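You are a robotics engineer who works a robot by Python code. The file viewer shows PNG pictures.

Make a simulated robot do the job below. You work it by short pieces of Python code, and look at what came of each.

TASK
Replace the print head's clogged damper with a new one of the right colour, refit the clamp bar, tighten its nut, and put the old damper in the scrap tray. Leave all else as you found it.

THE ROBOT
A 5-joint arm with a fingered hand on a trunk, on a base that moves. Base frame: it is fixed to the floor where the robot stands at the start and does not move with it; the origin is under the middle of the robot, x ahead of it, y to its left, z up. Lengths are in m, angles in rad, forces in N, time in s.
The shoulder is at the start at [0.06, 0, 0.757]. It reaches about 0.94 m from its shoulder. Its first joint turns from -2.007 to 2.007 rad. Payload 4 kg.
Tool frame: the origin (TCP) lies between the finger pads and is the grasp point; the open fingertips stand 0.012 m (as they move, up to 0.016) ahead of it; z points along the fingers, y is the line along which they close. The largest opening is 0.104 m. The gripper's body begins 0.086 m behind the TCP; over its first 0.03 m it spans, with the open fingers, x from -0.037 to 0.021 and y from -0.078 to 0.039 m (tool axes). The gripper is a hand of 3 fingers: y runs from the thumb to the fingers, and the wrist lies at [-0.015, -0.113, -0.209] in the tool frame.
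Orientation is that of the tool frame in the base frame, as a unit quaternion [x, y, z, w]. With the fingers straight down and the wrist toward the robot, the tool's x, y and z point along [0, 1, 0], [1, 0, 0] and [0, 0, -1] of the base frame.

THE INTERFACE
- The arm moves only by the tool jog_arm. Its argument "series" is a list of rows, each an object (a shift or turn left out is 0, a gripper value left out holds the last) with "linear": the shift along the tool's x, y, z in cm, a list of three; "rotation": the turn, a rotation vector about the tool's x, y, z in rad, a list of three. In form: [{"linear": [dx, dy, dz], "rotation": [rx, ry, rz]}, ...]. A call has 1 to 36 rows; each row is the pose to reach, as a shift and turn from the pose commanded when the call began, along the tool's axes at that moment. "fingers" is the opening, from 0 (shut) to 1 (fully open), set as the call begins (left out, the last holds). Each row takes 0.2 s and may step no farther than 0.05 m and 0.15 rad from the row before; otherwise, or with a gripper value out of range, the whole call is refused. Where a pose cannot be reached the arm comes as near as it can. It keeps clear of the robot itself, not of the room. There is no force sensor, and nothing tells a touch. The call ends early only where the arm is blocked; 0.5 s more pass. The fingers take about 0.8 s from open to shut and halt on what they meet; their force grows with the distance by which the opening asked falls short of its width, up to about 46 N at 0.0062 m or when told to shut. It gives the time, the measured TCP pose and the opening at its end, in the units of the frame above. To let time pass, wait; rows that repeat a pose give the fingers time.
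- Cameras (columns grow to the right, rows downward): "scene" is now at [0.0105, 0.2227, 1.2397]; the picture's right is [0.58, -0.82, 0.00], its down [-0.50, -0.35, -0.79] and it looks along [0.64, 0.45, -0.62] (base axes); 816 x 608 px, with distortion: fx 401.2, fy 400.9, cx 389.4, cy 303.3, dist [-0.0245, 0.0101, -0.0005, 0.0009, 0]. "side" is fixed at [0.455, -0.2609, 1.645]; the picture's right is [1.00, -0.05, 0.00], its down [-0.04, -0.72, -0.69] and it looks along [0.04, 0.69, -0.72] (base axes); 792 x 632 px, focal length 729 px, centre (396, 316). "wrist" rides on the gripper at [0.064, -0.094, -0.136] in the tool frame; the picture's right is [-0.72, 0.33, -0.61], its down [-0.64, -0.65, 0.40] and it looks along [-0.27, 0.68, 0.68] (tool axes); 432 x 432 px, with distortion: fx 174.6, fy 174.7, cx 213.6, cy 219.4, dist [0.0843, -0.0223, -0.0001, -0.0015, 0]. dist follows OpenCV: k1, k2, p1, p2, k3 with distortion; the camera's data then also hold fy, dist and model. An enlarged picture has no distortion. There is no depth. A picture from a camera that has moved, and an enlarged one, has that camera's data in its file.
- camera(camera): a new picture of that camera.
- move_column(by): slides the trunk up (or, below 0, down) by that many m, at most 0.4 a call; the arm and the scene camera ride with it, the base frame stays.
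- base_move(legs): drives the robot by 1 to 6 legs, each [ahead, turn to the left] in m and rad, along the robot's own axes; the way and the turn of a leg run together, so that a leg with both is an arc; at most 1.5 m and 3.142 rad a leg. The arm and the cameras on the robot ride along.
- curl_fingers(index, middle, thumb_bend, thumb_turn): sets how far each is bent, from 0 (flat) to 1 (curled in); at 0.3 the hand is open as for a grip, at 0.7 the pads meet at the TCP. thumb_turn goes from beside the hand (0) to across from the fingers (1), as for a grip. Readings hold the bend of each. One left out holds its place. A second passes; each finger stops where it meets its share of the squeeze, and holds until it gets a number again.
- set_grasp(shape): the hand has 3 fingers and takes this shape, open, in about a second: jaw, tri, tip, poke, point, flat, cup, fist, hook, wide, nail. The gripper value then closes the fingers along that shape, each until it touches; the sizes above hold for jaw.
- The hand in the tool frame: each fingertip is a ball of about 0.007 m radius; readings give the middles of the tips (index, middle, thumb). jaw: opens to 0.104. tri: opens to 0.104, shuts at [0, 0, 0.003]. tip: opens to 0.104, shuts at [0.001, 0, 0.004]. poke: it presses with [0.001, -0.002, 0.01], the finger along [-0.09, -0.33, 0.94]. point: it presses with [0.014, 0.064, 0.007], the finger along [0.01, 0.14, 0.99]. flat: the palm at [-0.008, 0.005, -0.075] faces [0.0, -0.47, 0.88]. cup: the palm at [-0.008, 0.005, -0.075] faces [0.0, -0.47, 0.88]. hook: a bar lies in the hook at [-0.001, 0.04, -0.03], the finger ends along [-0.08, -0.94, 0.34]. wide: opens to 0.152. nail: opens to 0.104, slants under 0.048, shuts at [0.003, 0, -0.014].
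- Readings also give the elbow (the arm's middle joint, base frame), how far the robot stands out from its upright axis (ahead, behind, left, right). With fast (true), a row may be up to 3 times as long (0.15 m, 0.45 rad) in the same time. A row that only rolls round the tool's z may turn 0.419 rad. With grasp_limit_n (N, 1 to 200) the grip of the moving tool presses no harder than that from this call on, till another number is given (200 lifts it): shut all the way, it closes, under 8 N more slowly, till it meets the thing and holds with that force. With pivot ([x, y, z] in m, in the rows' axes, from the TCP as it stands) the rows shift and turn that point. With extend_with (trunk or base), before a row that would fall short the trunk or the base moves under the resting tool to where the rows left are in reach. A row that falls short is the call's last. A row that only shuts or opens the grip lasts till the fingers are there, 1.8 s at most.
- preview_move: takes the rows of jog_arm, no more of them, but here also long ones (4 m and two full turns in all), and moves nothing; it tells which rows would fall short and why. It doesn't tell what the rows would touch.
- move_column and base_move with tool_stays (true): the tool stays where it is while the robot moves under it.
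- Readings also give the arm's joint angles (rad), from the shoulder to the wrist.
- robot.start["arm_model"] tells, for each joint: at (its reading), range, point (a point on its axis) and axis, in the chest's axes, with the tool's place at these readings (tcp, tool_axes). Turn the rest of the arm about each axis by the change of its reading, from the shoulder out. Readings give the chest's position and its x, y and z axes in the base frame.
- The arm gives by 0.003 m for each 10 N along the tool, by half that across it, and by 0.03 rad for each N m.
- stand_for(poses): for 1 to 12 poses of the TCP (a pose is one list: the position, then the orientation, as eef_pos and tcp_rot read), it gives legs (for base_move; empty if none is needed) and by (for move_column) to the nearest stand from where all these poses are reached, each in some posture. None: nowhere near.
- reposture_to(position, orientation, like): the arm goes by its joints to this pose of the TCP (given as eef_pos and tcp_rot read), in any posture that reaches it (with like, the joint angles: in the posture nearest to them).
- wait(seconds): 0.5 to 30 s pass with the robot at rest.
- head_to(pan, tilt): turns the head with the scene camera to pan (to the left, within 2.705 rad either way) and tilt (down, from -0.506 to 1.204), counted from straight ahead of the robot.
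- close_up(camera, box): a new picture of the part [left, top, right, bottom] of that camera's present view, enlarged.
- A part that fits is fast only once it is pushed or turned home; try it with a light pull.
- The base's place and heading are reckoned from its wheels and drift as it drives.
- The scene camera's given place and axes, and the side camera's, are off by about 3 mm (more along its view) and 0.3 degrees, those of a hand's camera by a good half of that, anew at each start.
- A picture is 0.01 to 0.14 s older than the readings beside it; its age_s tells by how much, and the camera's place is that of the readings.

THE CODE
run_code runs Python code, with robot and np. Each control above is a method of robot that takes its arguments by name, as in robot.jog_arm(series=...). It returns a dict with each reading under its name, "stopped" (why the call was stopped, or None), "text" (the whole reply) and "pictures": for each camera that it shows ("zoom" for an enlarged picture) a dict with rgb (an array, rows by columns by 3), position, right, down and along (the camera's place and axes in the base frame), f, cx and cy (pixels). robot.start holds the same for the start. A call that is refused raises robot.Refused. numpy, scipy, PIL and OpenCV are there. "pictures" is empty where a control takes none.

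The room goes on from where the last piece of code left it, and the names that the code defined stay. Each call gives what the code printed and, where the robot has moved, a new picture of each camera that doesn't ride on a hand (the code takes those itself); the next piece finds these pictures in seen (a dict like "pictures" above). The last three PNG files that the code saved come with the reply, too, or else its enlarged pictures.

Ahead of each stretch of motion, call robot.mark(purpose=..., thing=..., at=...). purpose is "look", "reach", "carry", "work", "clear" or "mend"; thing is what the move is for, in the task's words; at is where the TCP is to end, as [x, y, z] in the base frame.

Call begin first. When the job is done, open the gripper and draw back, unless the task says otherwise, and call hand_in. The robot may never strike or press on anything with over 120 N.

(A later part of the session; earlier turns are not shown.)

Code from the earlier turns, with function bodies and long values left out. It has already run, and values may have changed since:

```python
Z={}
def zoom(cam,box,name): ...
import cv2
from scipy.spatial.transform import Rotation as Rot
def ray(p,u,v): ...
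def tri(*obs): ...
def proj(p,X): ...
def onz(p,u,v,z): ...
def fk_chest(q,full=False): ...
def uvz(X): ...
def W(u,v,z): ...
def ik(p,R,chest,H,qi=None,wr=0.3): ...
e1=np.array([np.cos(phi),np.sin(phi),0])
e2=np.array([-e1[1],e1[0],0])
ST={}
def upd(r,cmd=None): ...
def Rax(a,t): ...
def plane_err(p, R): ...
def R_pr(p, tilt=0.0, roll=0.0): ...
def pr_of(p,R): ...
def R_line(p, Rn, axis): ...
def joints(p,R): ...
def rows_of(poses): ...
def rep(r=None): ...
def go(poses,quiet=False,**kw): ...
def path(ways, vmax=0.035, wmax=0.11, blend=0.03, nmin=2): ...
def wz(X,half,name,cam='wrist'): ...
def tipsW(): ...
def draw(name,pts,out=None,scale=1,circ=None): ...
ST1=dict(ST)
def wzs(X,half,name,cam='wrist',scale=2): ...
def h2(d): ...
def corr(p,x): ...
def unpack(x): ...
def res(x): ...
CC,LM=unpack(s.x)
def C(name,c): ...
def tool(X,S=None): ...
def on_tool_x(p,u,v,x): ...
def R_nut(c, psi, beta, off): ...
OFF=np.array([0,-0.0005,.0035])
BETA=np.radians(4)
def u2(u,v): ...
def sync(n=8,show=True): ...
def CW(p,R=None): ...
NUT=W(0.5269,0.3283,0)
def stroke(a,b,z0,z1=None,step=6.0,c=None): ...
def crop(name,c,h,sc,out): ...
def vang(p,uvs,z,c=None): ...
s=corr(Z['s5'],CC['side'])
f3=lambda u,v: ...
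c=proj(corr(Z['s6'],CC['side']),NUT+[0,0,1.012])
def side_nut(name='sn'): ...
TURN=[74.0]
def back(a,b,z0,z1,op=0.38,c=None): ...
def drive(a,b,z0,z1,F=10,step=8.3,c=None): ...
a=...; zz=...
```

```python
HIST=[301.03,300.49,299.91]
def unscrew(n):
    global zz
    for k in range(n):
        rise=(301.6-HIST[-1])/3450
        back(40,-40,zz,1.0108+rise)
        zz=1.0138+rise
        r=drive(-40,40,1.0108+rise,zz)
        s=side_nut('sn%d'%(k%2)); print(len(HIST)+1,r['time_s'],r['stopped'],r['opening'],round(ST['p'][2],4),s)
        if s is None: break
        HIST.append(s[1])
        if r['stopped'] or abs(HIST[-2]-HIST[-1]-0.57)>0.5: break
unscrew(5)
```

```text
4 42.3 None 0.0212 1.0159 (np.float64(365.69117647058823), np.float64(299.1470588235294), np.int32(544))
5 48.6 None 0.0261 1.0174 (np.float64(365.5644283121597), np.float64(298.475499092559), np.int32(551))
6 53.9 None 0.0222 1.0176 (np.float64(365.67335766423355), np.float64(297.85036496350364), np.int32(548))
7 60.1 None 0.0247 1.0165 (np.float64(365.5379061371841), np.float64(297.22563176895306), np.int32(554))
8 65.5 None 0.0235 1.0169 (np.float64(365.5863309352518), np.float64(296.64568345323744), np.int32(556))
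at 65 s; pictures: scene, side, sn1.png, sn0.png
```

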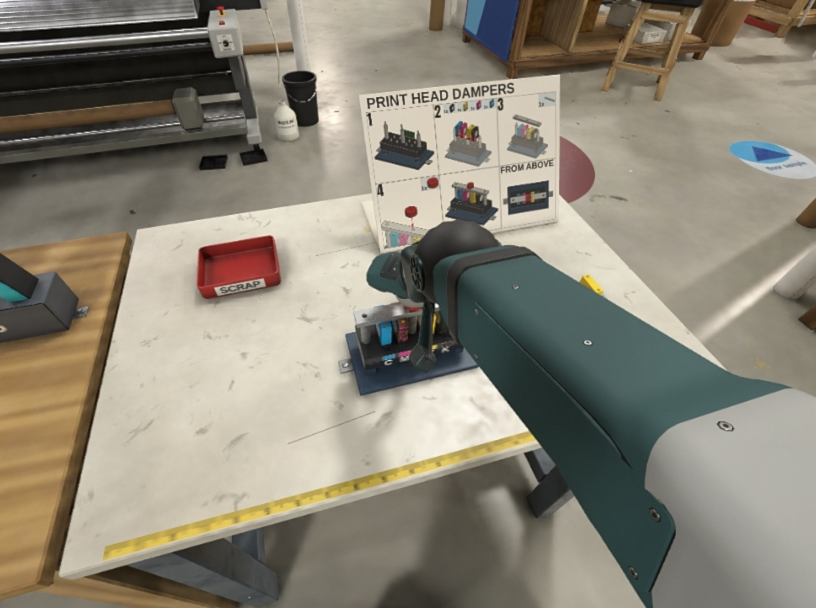

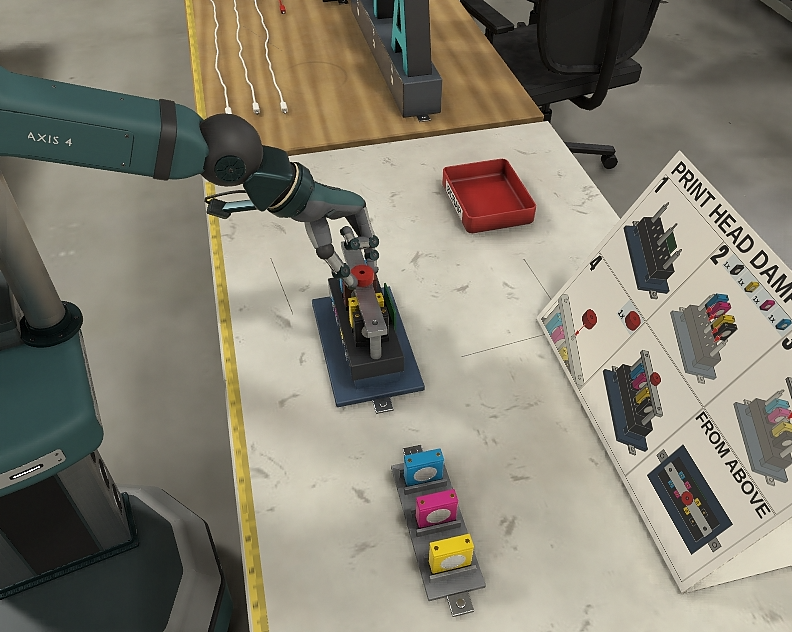

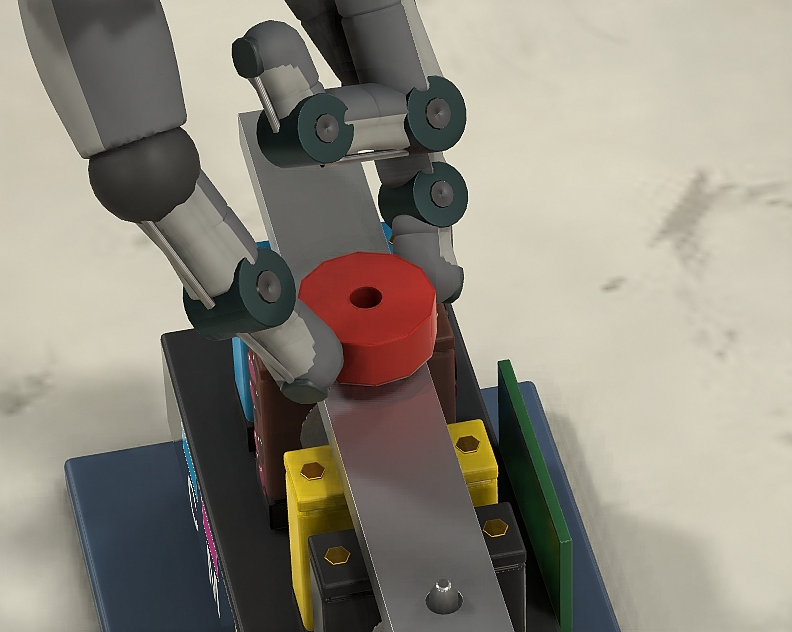

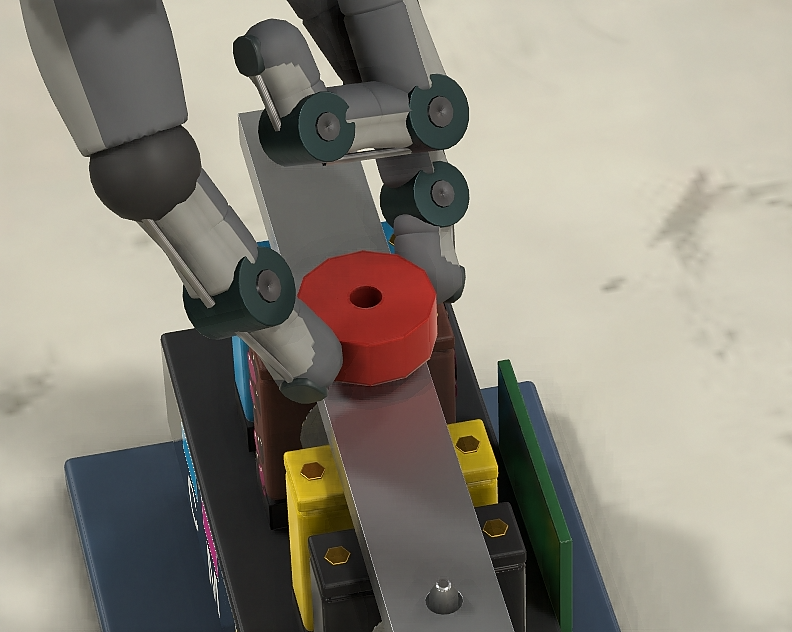

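```python
sync(6)
unscrew(6)
```

```text
sync [-0.3  0.4  0.3] [-0.02 -0.02  0.01]
9 71.8 None 0.0238 1.0181 (np.float64(365.48168498168496), np.float64(296.0842490842491), np.int32(546))
10 78.0 None 0.0244 1.0172 (np.float64(365.4945255474453), np.float64(295.37226277372264), np.int32(548))
11 83.8 None 0.0235 1.0174 (np.float64(365.53818181818184), np.float64(294.7490909090909), np.int32(550))
12 89.7 None 0.0245 1.0179 (np.float64(365.4502712477396), np.float64(293.92766726943944), np.int32(553))
13 95.9 None 0.0252 1.0179 (np.float64(365.4432234432234), np.float64(293.492673992674), np.int32(546))
14 101.4 None 0.0258 1.0189 (np.float64(365.4727272727273), np.float64(292.9), np.int32(550))
at 101 s; pictures: scene, side, sn0.png, sn1.png
```

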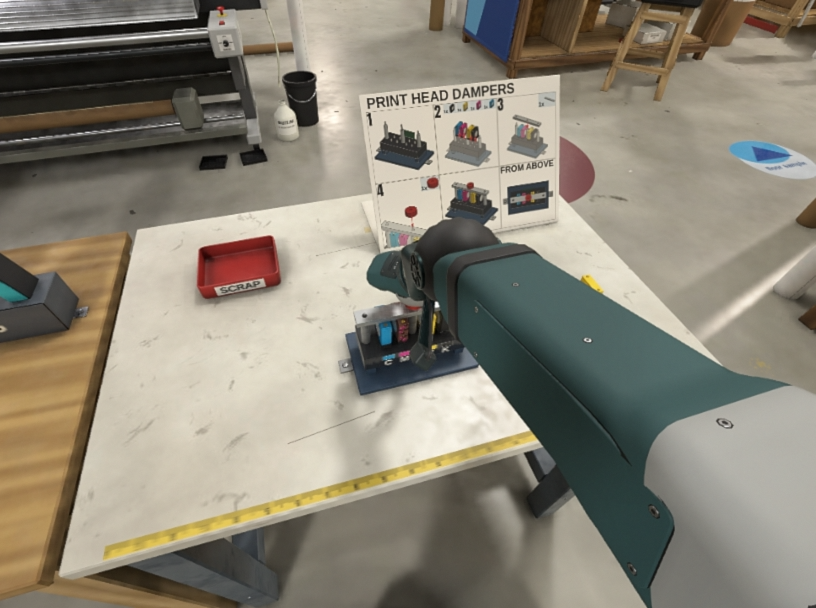

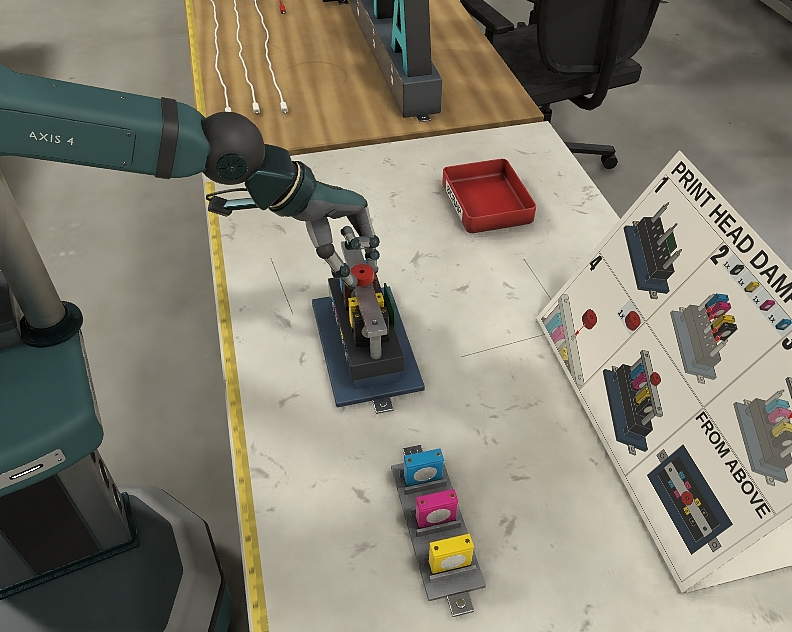

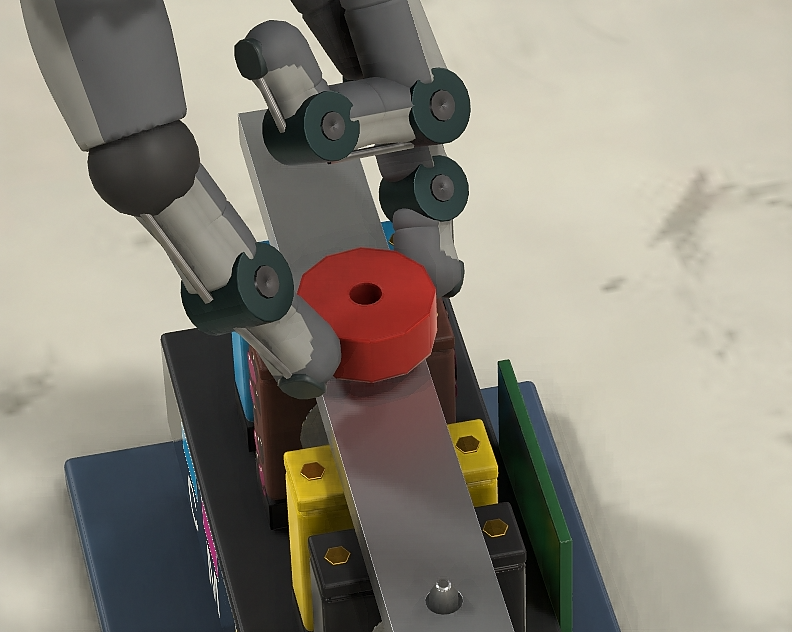

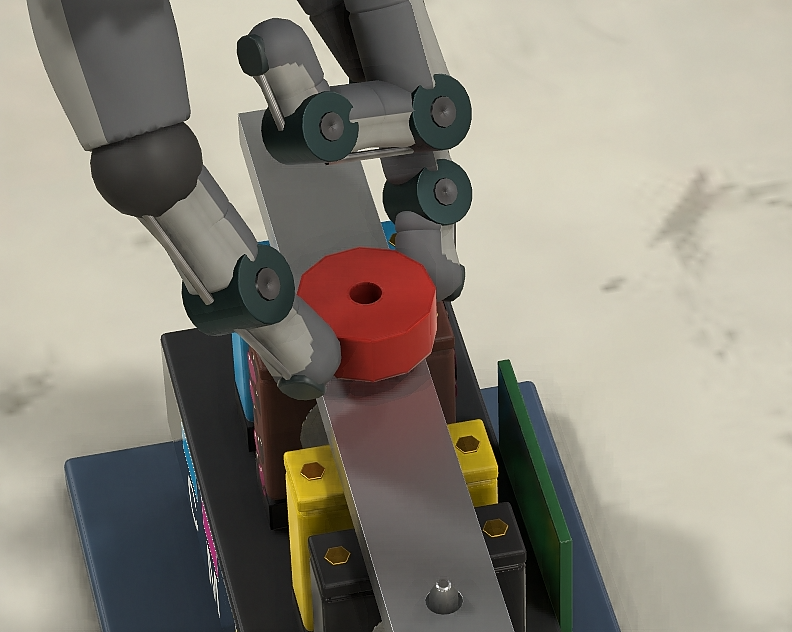

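```python
S2=dict(ST1)
s=corr(Z['s2'],CC['side']); o,d=ray(s,545,249); o=ST1['R'].T@(o-ST1['p']); d=ST1['R'].T@d; print('index DIP',o+d*(-0.008-o[0])/d[0])
IDX=np.array([-0.0002,0.0583,0.0021]); TL=np.radians(14)
def tip_pose(X,tilt=TL,roll=0.,off=IDX):
    p=X.copy()
    for i in range(4): R=R_pr(p,tilt,roll); p=X-R@off
    return p,R_pr(p,tilt,roll)
def rim(az,rad,z): return NUT+rad*(np.cos(np.radians(az))*e1+np.sin(np.radians(az))*e2)+[0,0,z]
rise=(301.6-HIST[-1])/3450; zc=1.0117+rise
t0,r0=pr_of(ST['cp'],ST['cR']); X0_=ST['cp']+ST['cR']@IDX; print(uvz(X0_))
ps=[]
for s_ in [0.02,0.08,0.2,0.35,0.5,0.65,0.8,0.92,1.0]:
    X=X0_+(rim(40,0.027,zc)-X0_)*s_
    ps.append(tip_pose(X,t0+(TL-t0)*s_,r0*(1-s_)))
RAD=0.0200
azs=list(np.linspace(40,450,17)[1:])
for i,az in enumerate(azs):
    ps.append(tip_pose(rim(az,[0.0235,0.021][i] if i<2 else RAD,zc+0.0011*(az-40)/360)))
print(max(Rot.from_matrix(ps[i+1][1]@ps[i][1].T).magnitude() for i in range(len(ps)-1)),len(ps),joints(*ps[-1]))
robot.mark(purpose='work',thing='clamp bar nut: spin it up the stud',at=ps[-1][0].tolist())
r=go(ps,fingers=1.0)
print([uvz(t-NUT) for t in tipsW()])
print(side_nut('sn0')); wzs(NUT+[0,0,1.015],50,'w7'); wz(NUT+[0,0,1.012],68,'c7','scene');
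```

```text
index DIP [-0.008   0.0502 -0.0169]
[0.5734 0.3642 1.0133]
0.14080861394350727 25 (array([-78.8,  13.4,  88.3,  55.4,  -0. ]), np.float64(0.0))
t 106.8 stop None uvz [0.4704 0.3481 1.032 ] err mm [-0.4 -1.3  0.4] rot err [ 0.19 -0.16 -0.28] open 0.0974 bend [0.34, 0.93, 0.3, 0.97] 
   tips [[0.0013, 0.052, 0.0046], [-0.0087, -0.0043, -0.0469], [-0.0003, -0.0605, 0.002]] q [-1.377, 0.23, 0.0, 1.543, 0.0, 0.963, 0.007] chz 0.9754
[array([-0.0071,  0.0202,  1.0151]), array([-0.0496,  0.0108,  1.0785]), array([-0.1157,  0.0207,  1.0445])]
(np.float64(365.2631578947368), np.float64(291.83847549909257), np.int32(551))
at 107 s; pictures: scene, side, sn0.png, w7.png, c7.png
```

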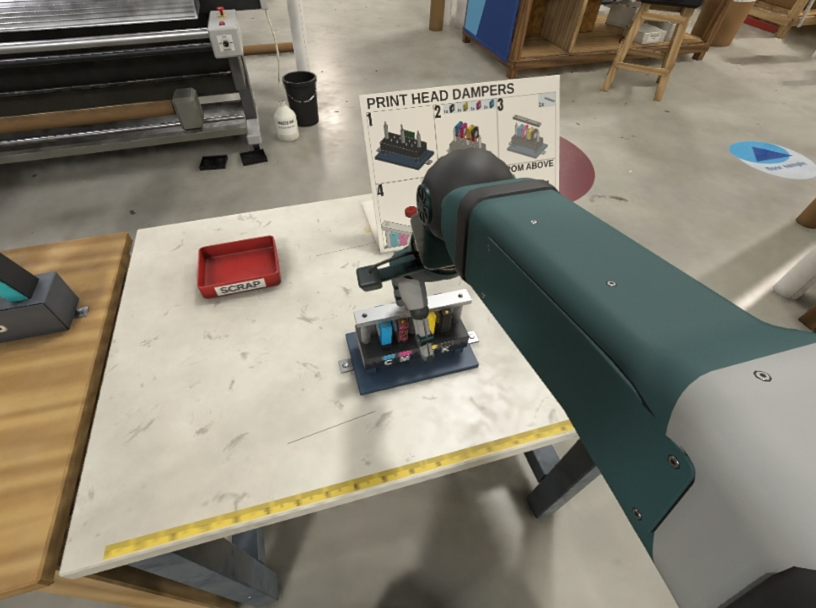

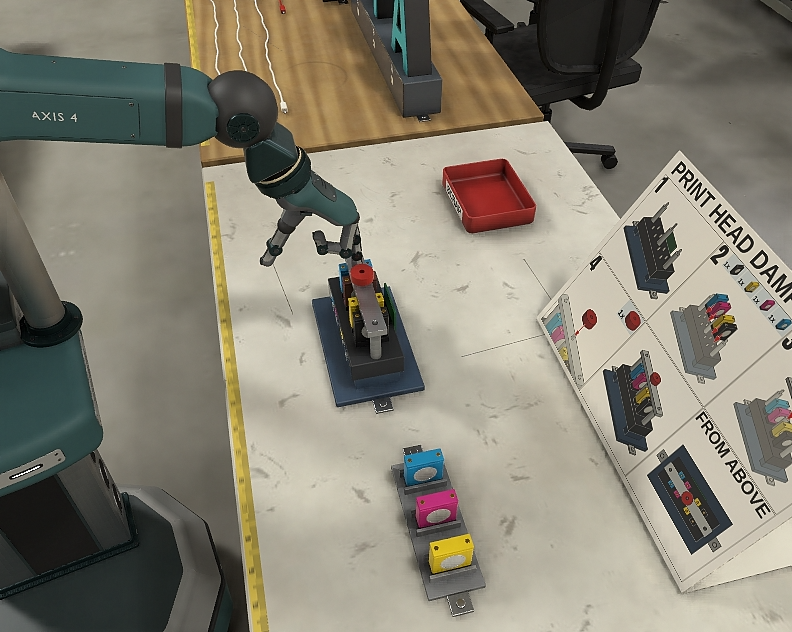

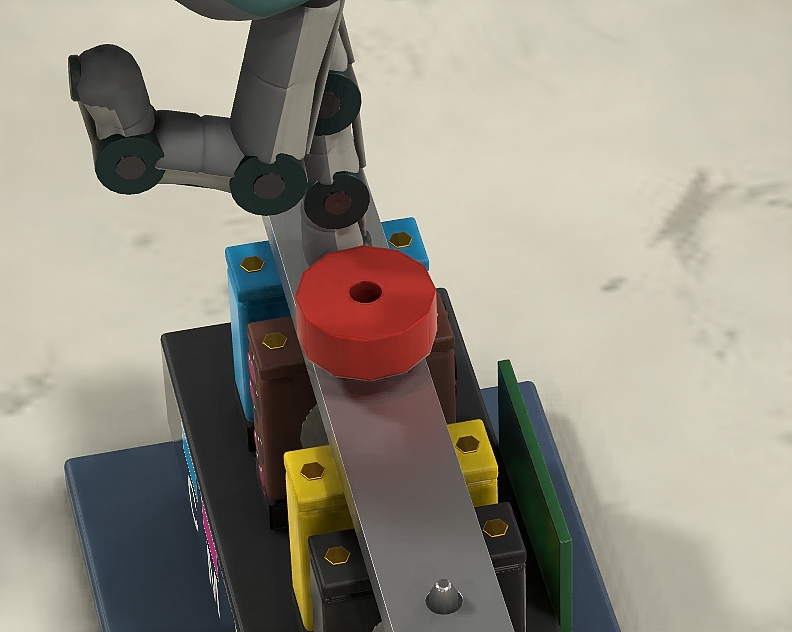

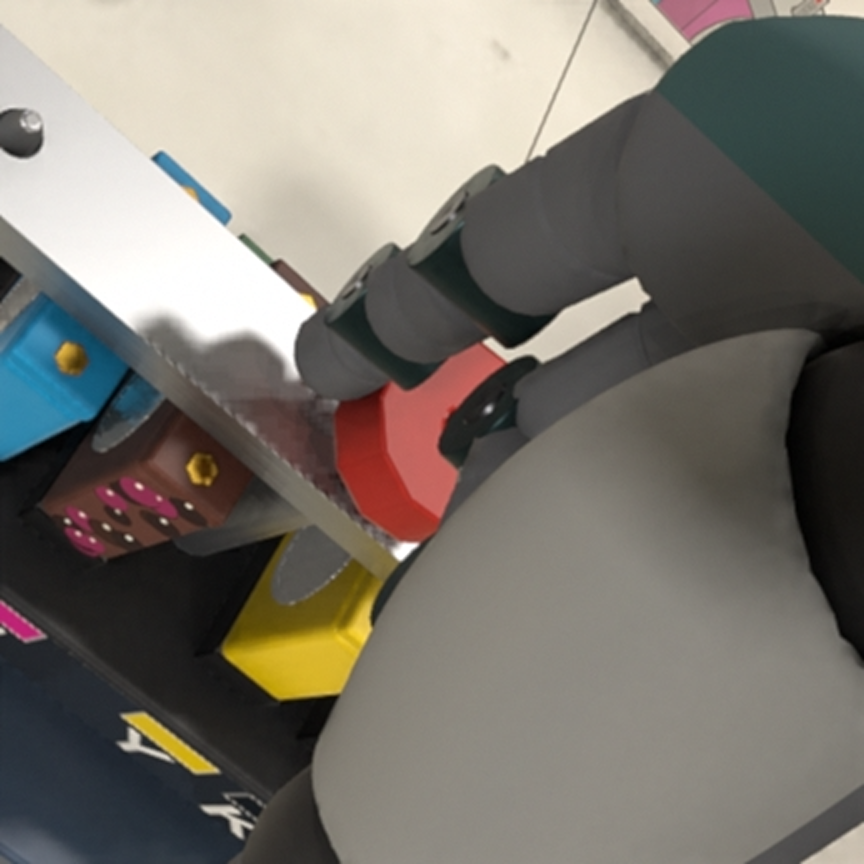

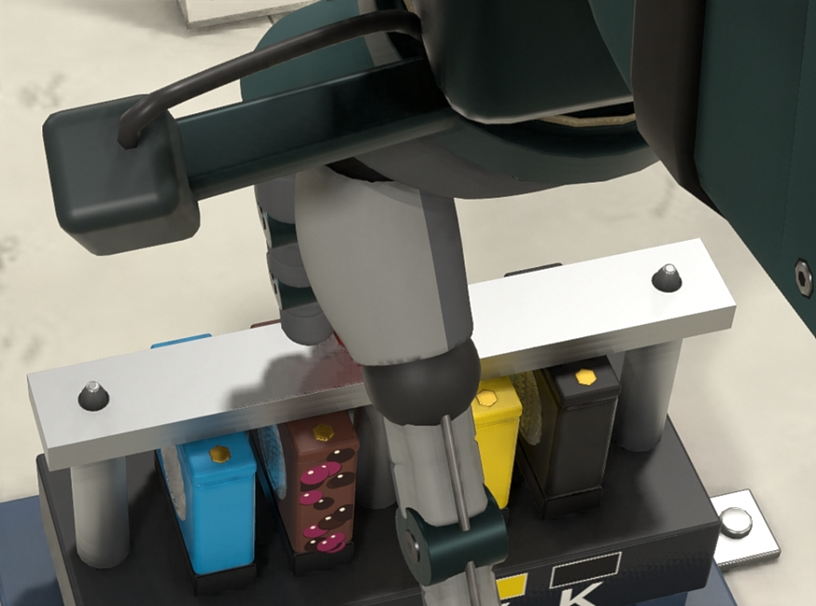

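```python
HIST.append(291.84)
def lap(a,b,rad,z0,z1,step=25,**kw):
    n=int(np.ceil(abs(b-a)/step)); az=np.linspace(a,b,n+1)[1:]
    return go([tip_pose(rim(x,rad,z0+(z1-z0)*(x-a)/(b-a))) for x in az],quiet=True,**kw)
zc=1.0117+(301.6-HIST[-1])/3450
for a in (90,180,270,360):
    r=lap(a,a+90,0.0197,zc,zc,fingers=1.0,grasp_limit_n=200)
    t=uvz(tipsW()[0]-NUT); print(a+90,r['stopped'],r['fingertips'][0],r['bend'],t,np.hypot(*t[:2]).round(4),(1000*uvz(ST['p']-ST['cp'])).round(1),side_nut('q%d'%a))
```

```text
180 None [-0.0013, 0.057, 0.0014] [0.33, 0.93, 0.3, 0.97] [-0.0208 -0.0021  1.017 ] 0.0209 [ 0.1 -1.1  1.5] (np.float64(365.09591474245116), np.float64(291.23268206039074), np.int32(563))
270 None [-0.0005, 0.0608, 0.0011] [0.29, 0.93, 0.3, 0.97] [ 0.0024 -0.0214  1.0164] 0.0215 [-0.1 -1.2  1.8] None
360 None [0.0002, 0.0571, 0.0031] [0.33, 0.93, 0.3, 0.97] [0.0197 0.     1.0137] 0.0197 [ 1.3 -0.3 -0.2] (np.float64(364.70535714285717), np.float64(290.79285714285714), np.int32(560))
450 None [0.0013, 0.0586, 0.002] [0.3, 0.93, 0.3, 0.97] [0.0013 0.0213 1.015 ] 0.0213 [ 1.  -0.   0.2] (np.float64(365.1630434782609), np.float64(290.1539855072464), np.int32(552))
at 116 s; pictures: scene, side, q180.png, q270.png, q360.png
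```

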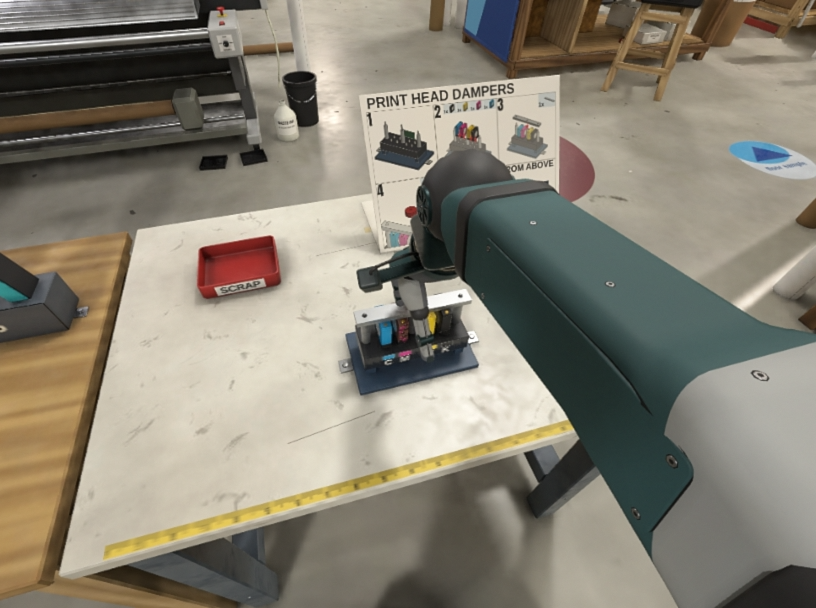

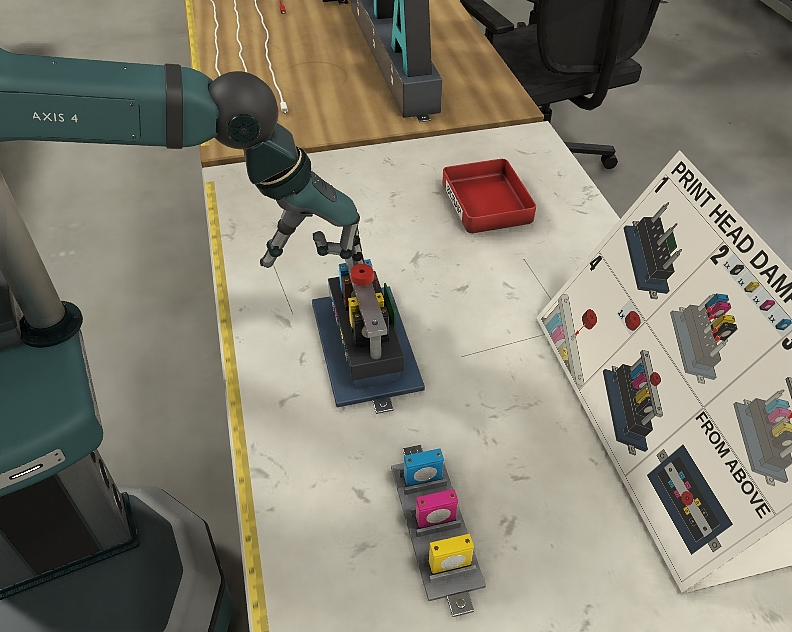

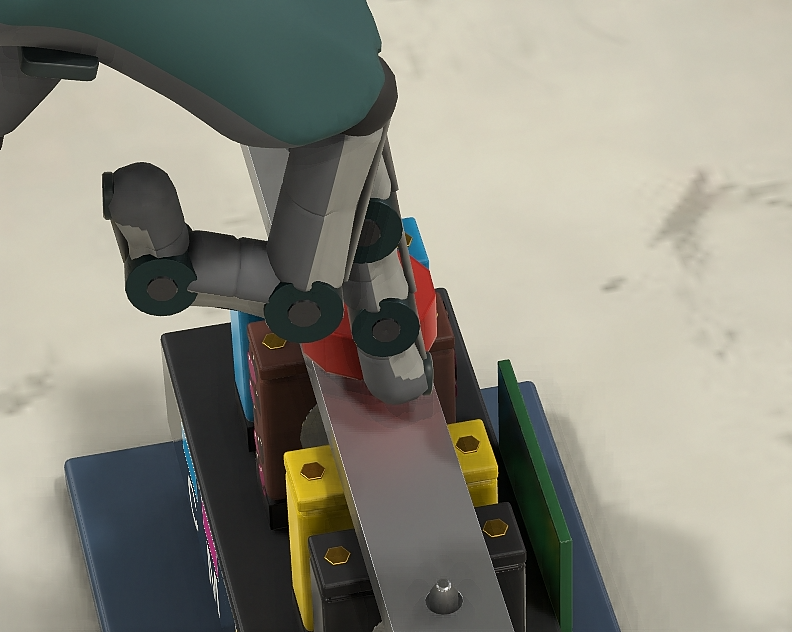

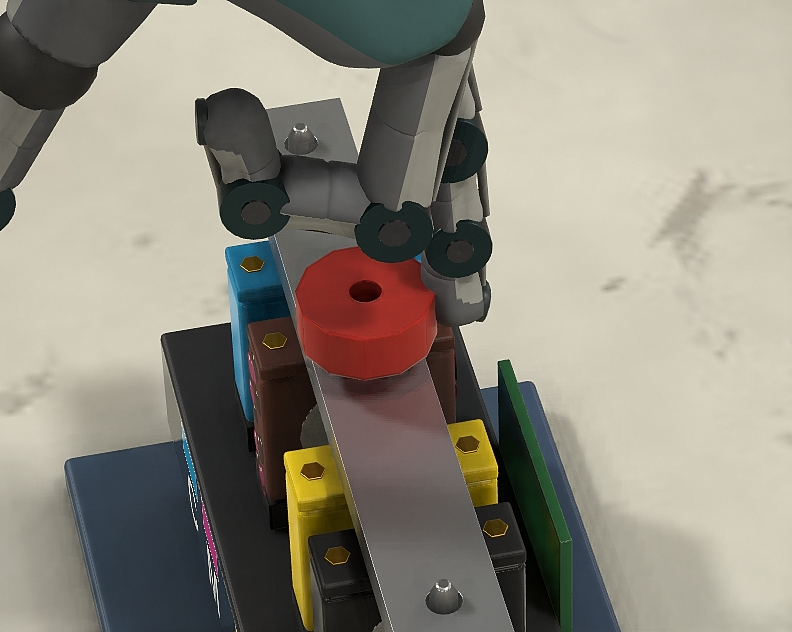

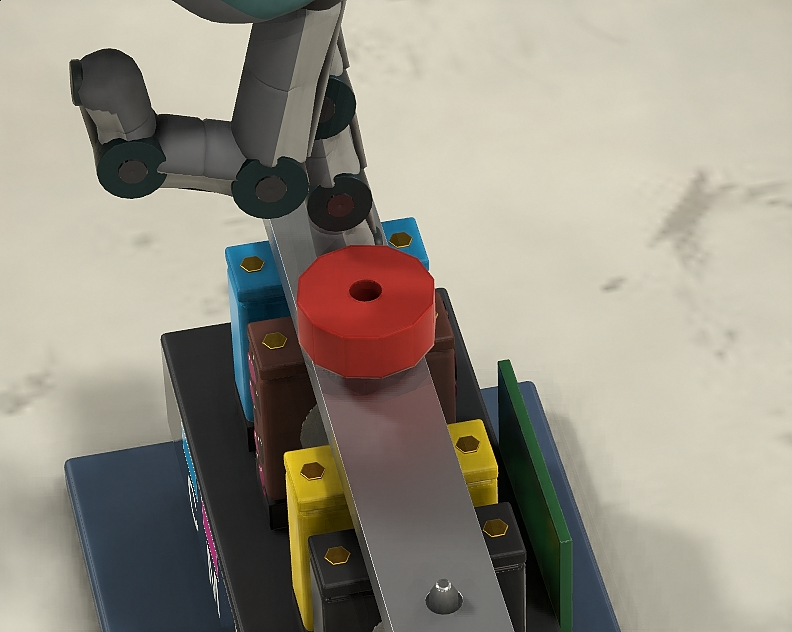

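```python
HIST.append(290.15)
def spin(n,rad,sgn=1,step=25,exp=0.0008):
    for k in range(n):
        zc=1.0108+(301.6-HIST[-1])/3450
        r=lap(90,90+360*sgn,rad,zc,zc+exp*sgn,step=step)
        t=uvz(tipsW()[0]-NUT); s=side_nut('sn%d'%(k%2))
        print(r['time_s'],r['stopped'],r['fingertips'][0],t,np.hypot(*t[:2]).round(4),(1000*uvz(ST['p']-ST['cp'])).round(1),np.round(s,2) if s else None)
        if s is None or r['stopped']: break
        HIST.append(s[1]); print('   d px',round(HIST[-2]-HIST[-1],2),'rise mm',round((301.6-HIST[-1])/3.45,2))
        if abs(s[0]-365.3)>1.8 or not 0.8<sgn*(HIST[-2]-HIST[-1])<4.8: break
spin(1,0.018)
```

```text
119.3 None [0.0027, 0.0519, 0.0037] [-0.0065  0.0212  1.0158] 0.0222 [0.1 0.3 1. ] [365.05 287.95 553.  ]
   d px 2.2 rise mm 3.96
at 120 s; pictures: scene, side, sn0.png
```

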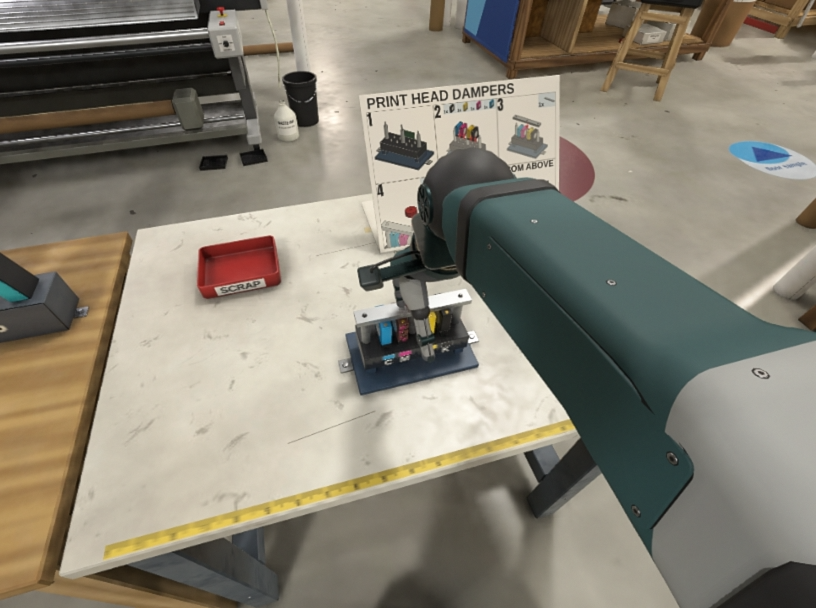

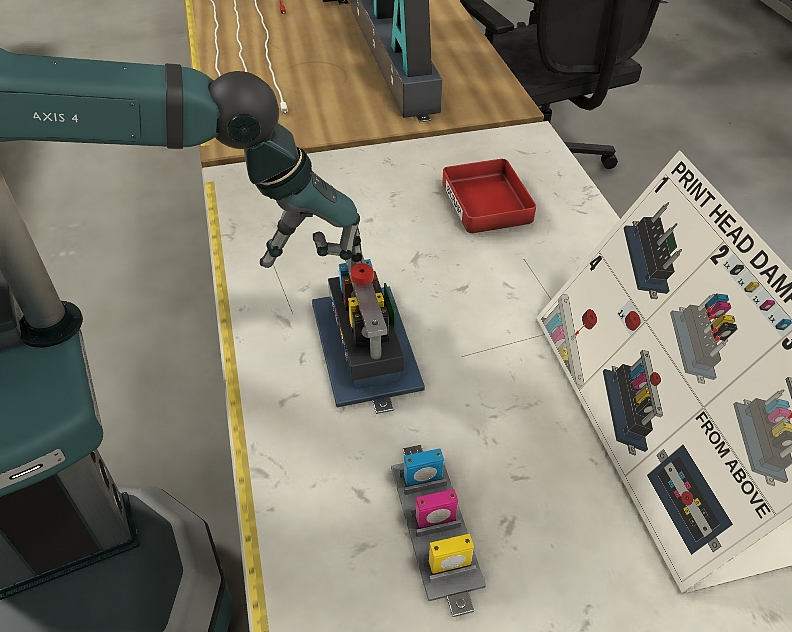

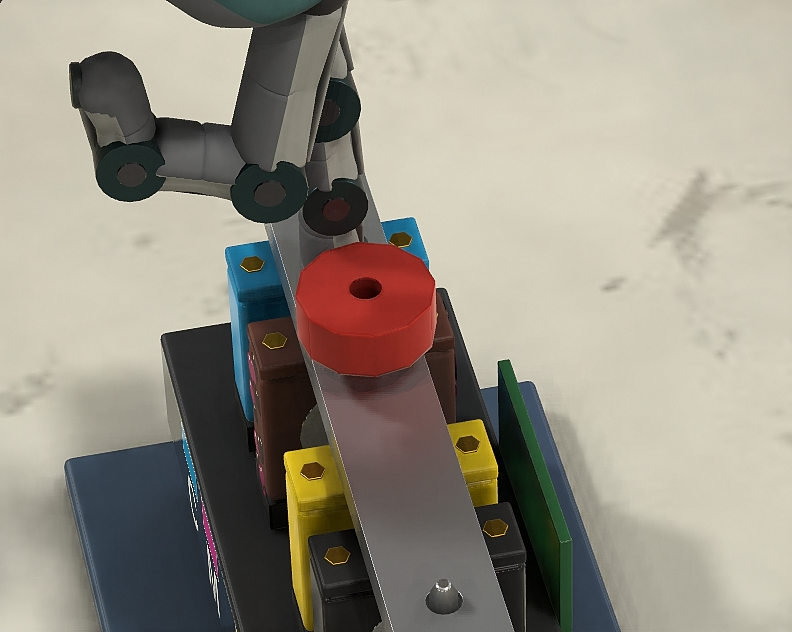

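```python
spin(4,0.0175)
```

```text
123.0 None [-0.0003, 0.0553, 0.0021] [-0.0023  0.0187  1.0171] 0.0188 [0.6 1.1 0.9] [367.11 288.28 610.  ]
   d px -0.33 rise mm 3.86
at 124 s; pictures: scene, side, sn0.png
```

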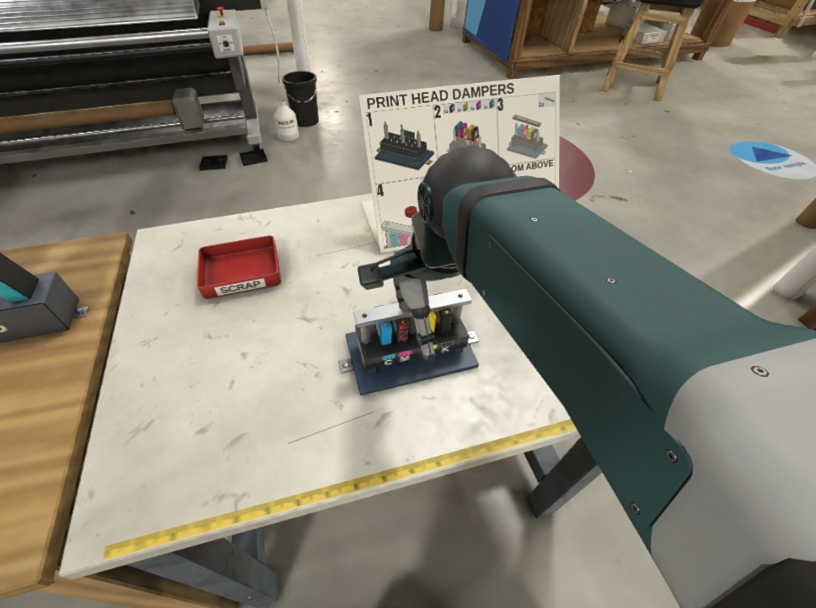

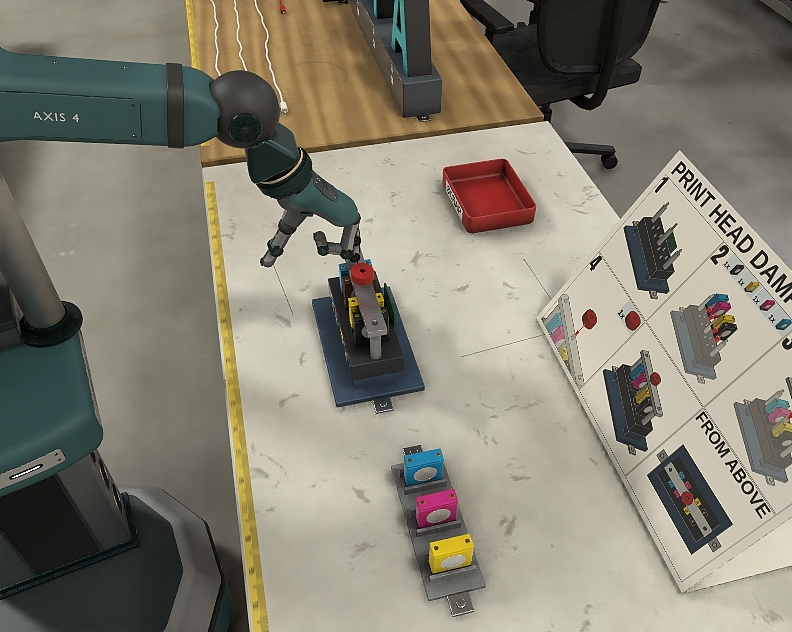

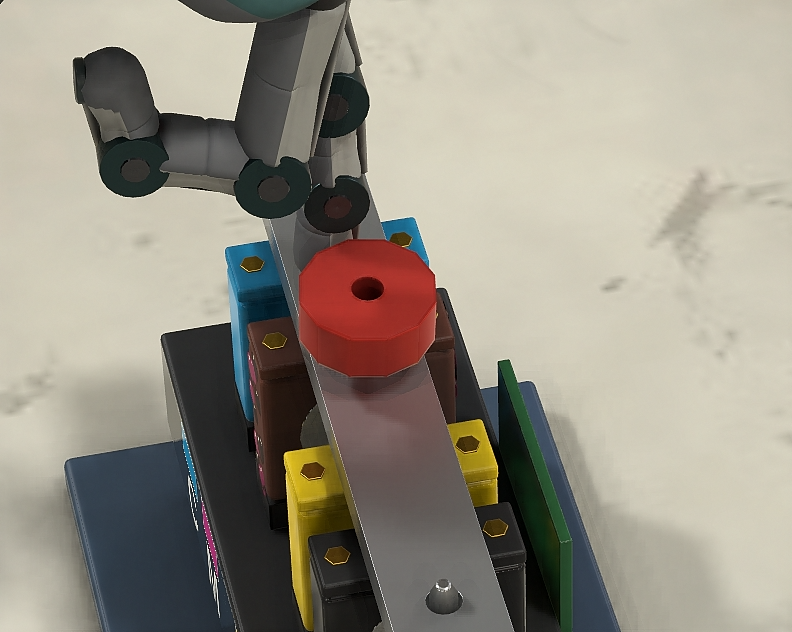

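```python
zn=1.0185+0.0042-0.0058
pN,RN,_=R_nut(NUT+[0,0,zn],0,np.radians(1),OFF); tl,ro=pr_of(pN,RN)
robot.mark(purpose='reach',thing='clamp bar nut',at=pN.tolist())
t0,r0=pr_of(ST['cp'],ST['cR'])
ps=path([(ST['cp']+0.010*e2,t0,r0),(pN+0.029*e2,tl,ro),(pN,tl,ro)],vmax=0.016,blend=0.008)
print(len(ps)); r=go(ps,fingers=0.42)
print([uvz(t-NUT) for t in tipsW()])
print(side_nut('sn0')); wzs(NUT+[0,0,1.015],50,'w8'); wz(NUT+[0,0,1.012],68,'c8','scene');
```

```text
8
t 126.0 stop None uvz [0.5276 0.3295 1.0214] err mm [0.2 1.2 1. ] rot err [-0.02  0.06 -0.05] open 0.0437 bend [0.53, 0.93, 0.53, 1.0] 
   tips [[-0.0005, 0.0282, 0.0037], [-0.0087, -0.0043, -0.0469], [-0.0001, -0.0302, 0.0029]] q [-1.342, 0.265, 0.0, 1.583, 0.0, 0.667, 0.002] chz 0.9748
[array([ 0.0288, -0.0008,  1.0172]), array([-0.0032, -0.0073,  1.0684]), array([-0.0295,  0.0026,  1.0191])]
(np.float64(365.81735985533453), np.float64(288.9584086799277), np.int32(553))
at 126 s; pictures: scene, side, sn0.png, w8.png, c8.png
```

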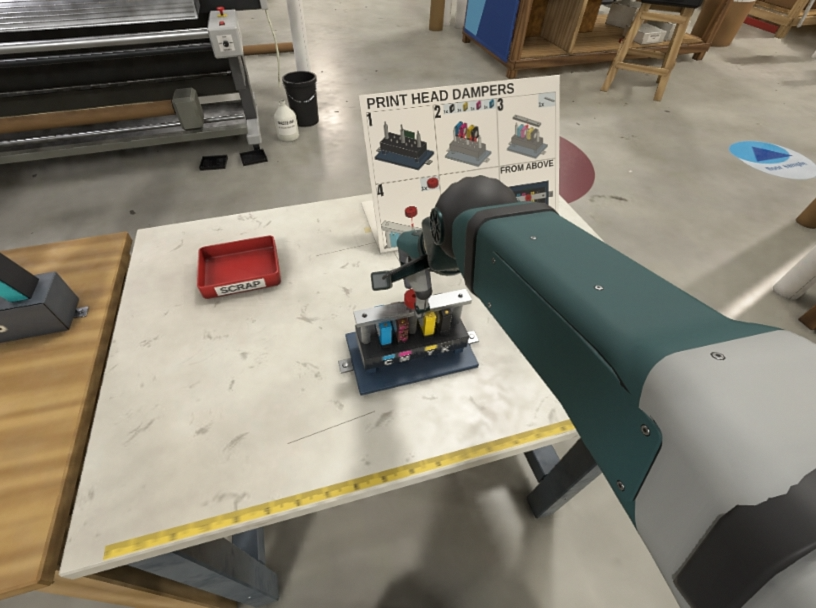

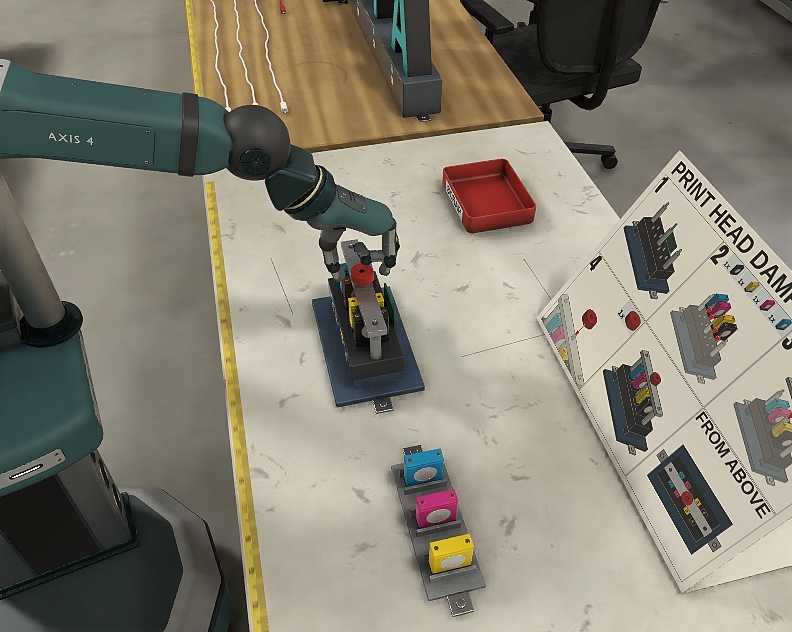

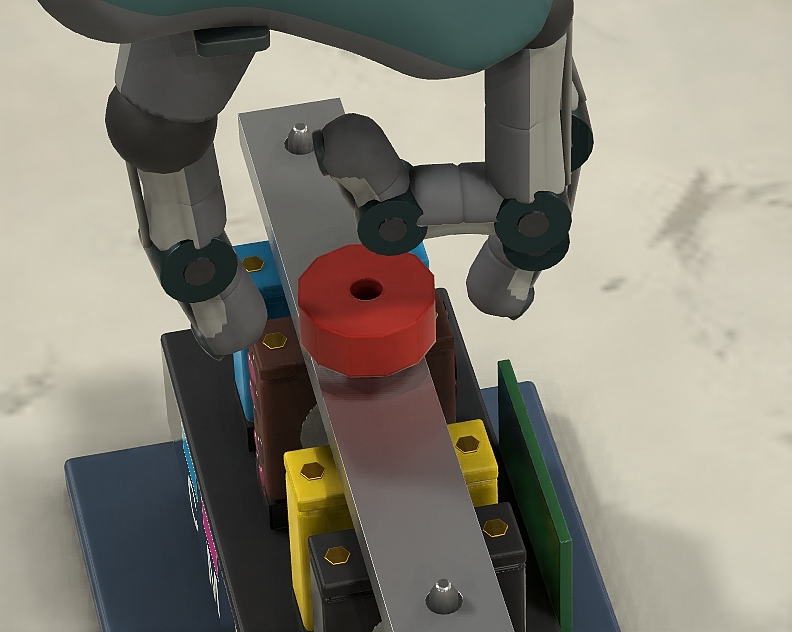

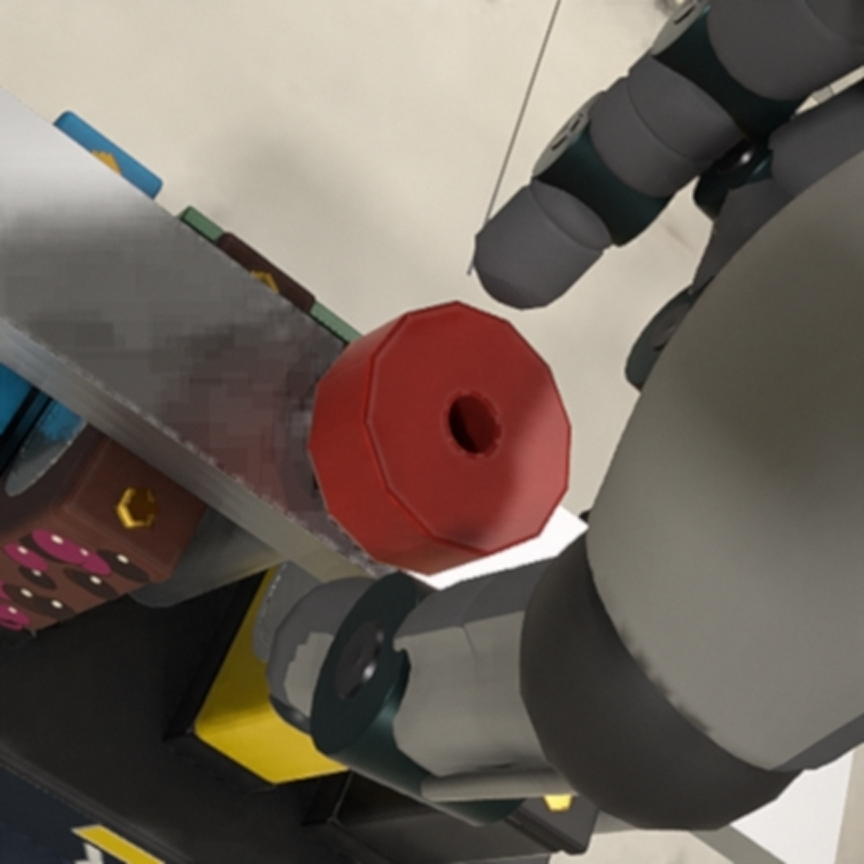

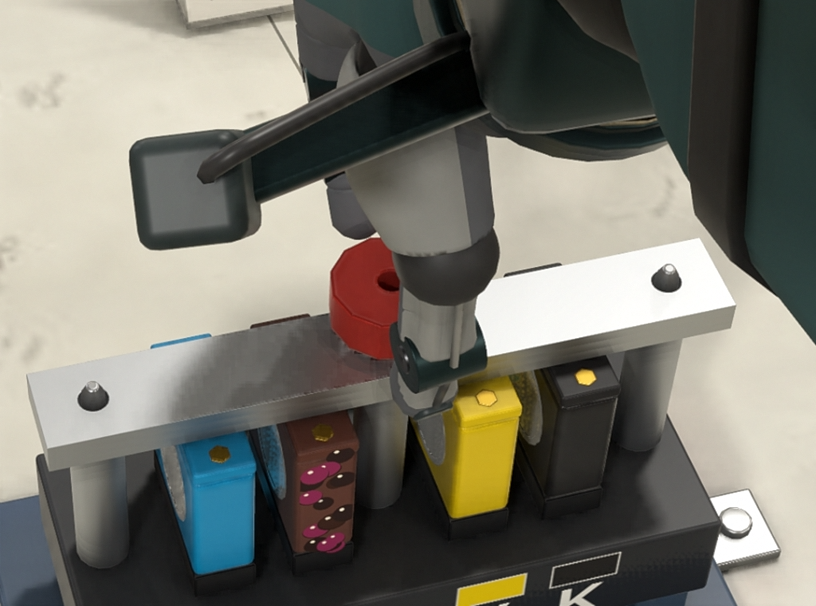

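```python
Z['nut_rest_side']=Z['sn0']; Z['nut_rest_w']=Z['w8']; Z['nut_rest_c']=Z['c8']
pG=pN-0.0008*e2-[0,0,0.001]
robot.mark(purpose='carry',thing='clamp bar nut',at=(pG+[0,0,0.022]).tolist())
r=go([(pG,RN)]*4,fingers=0.0,grasp_limit_n=9)
ST_nutgrip=dict(ST)
print([uvz(t-NUT) for t in tipsW()]); wzs(NUT+[0,0,1.015],50,'w9')
r=go([(pG+[0,0,dz],RN) for dz in (0.002,0.006,0.012,0.018,0.022)])
wzs(NUT+[0,0,1.03],50,'w10'); wz(NUT+[0,0,1.012],66,'s10','side');
```

```text
t 127.3 stop None uvz [0.528  0.3271 1.0201] err mm [ 0.5 -0.4  0.7] rot err [-0.02  0.06 -0.05] open 0.025 bend [0.6, 0.93, 0.6, 1.0] 
   tips [[-0.0004, 0.0201, 0.0036], [-0.0091, -0.0036, -0.0476], [0.0, -0.0211, 0.0032]] q [-1.34, 0.265, 0.0, 1.583, 0.0, 0.667, 0.0] chz 0.9748
[array([ 0.0211, -0.0027,  1.0161]), array([-0.0021, -0.0102,  1.0678]), array([-0.0201, -0.0001,  1.0173])]
t 128.6 stop None uvz [0.5281 0.3276 1.0417] err mm [0.6 0.1 0.3] rot err [-0.02  0.06 -0.05] open 0.0259 bend [0.61, 1.0, 0.6, 1.0] 
   tips [[0.0012, 0.0187, 0.004], [-0.0096, -0.0029, -0.0591], [0.0, -0.0197, 0.0035]] q [-1.342, 0.257, 0.0, 1.534, 0.0, 0.724, 0.0] chz 0.9748
at 129 s; pictures: scene, side, w9.png, w10.png, s10.png
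```

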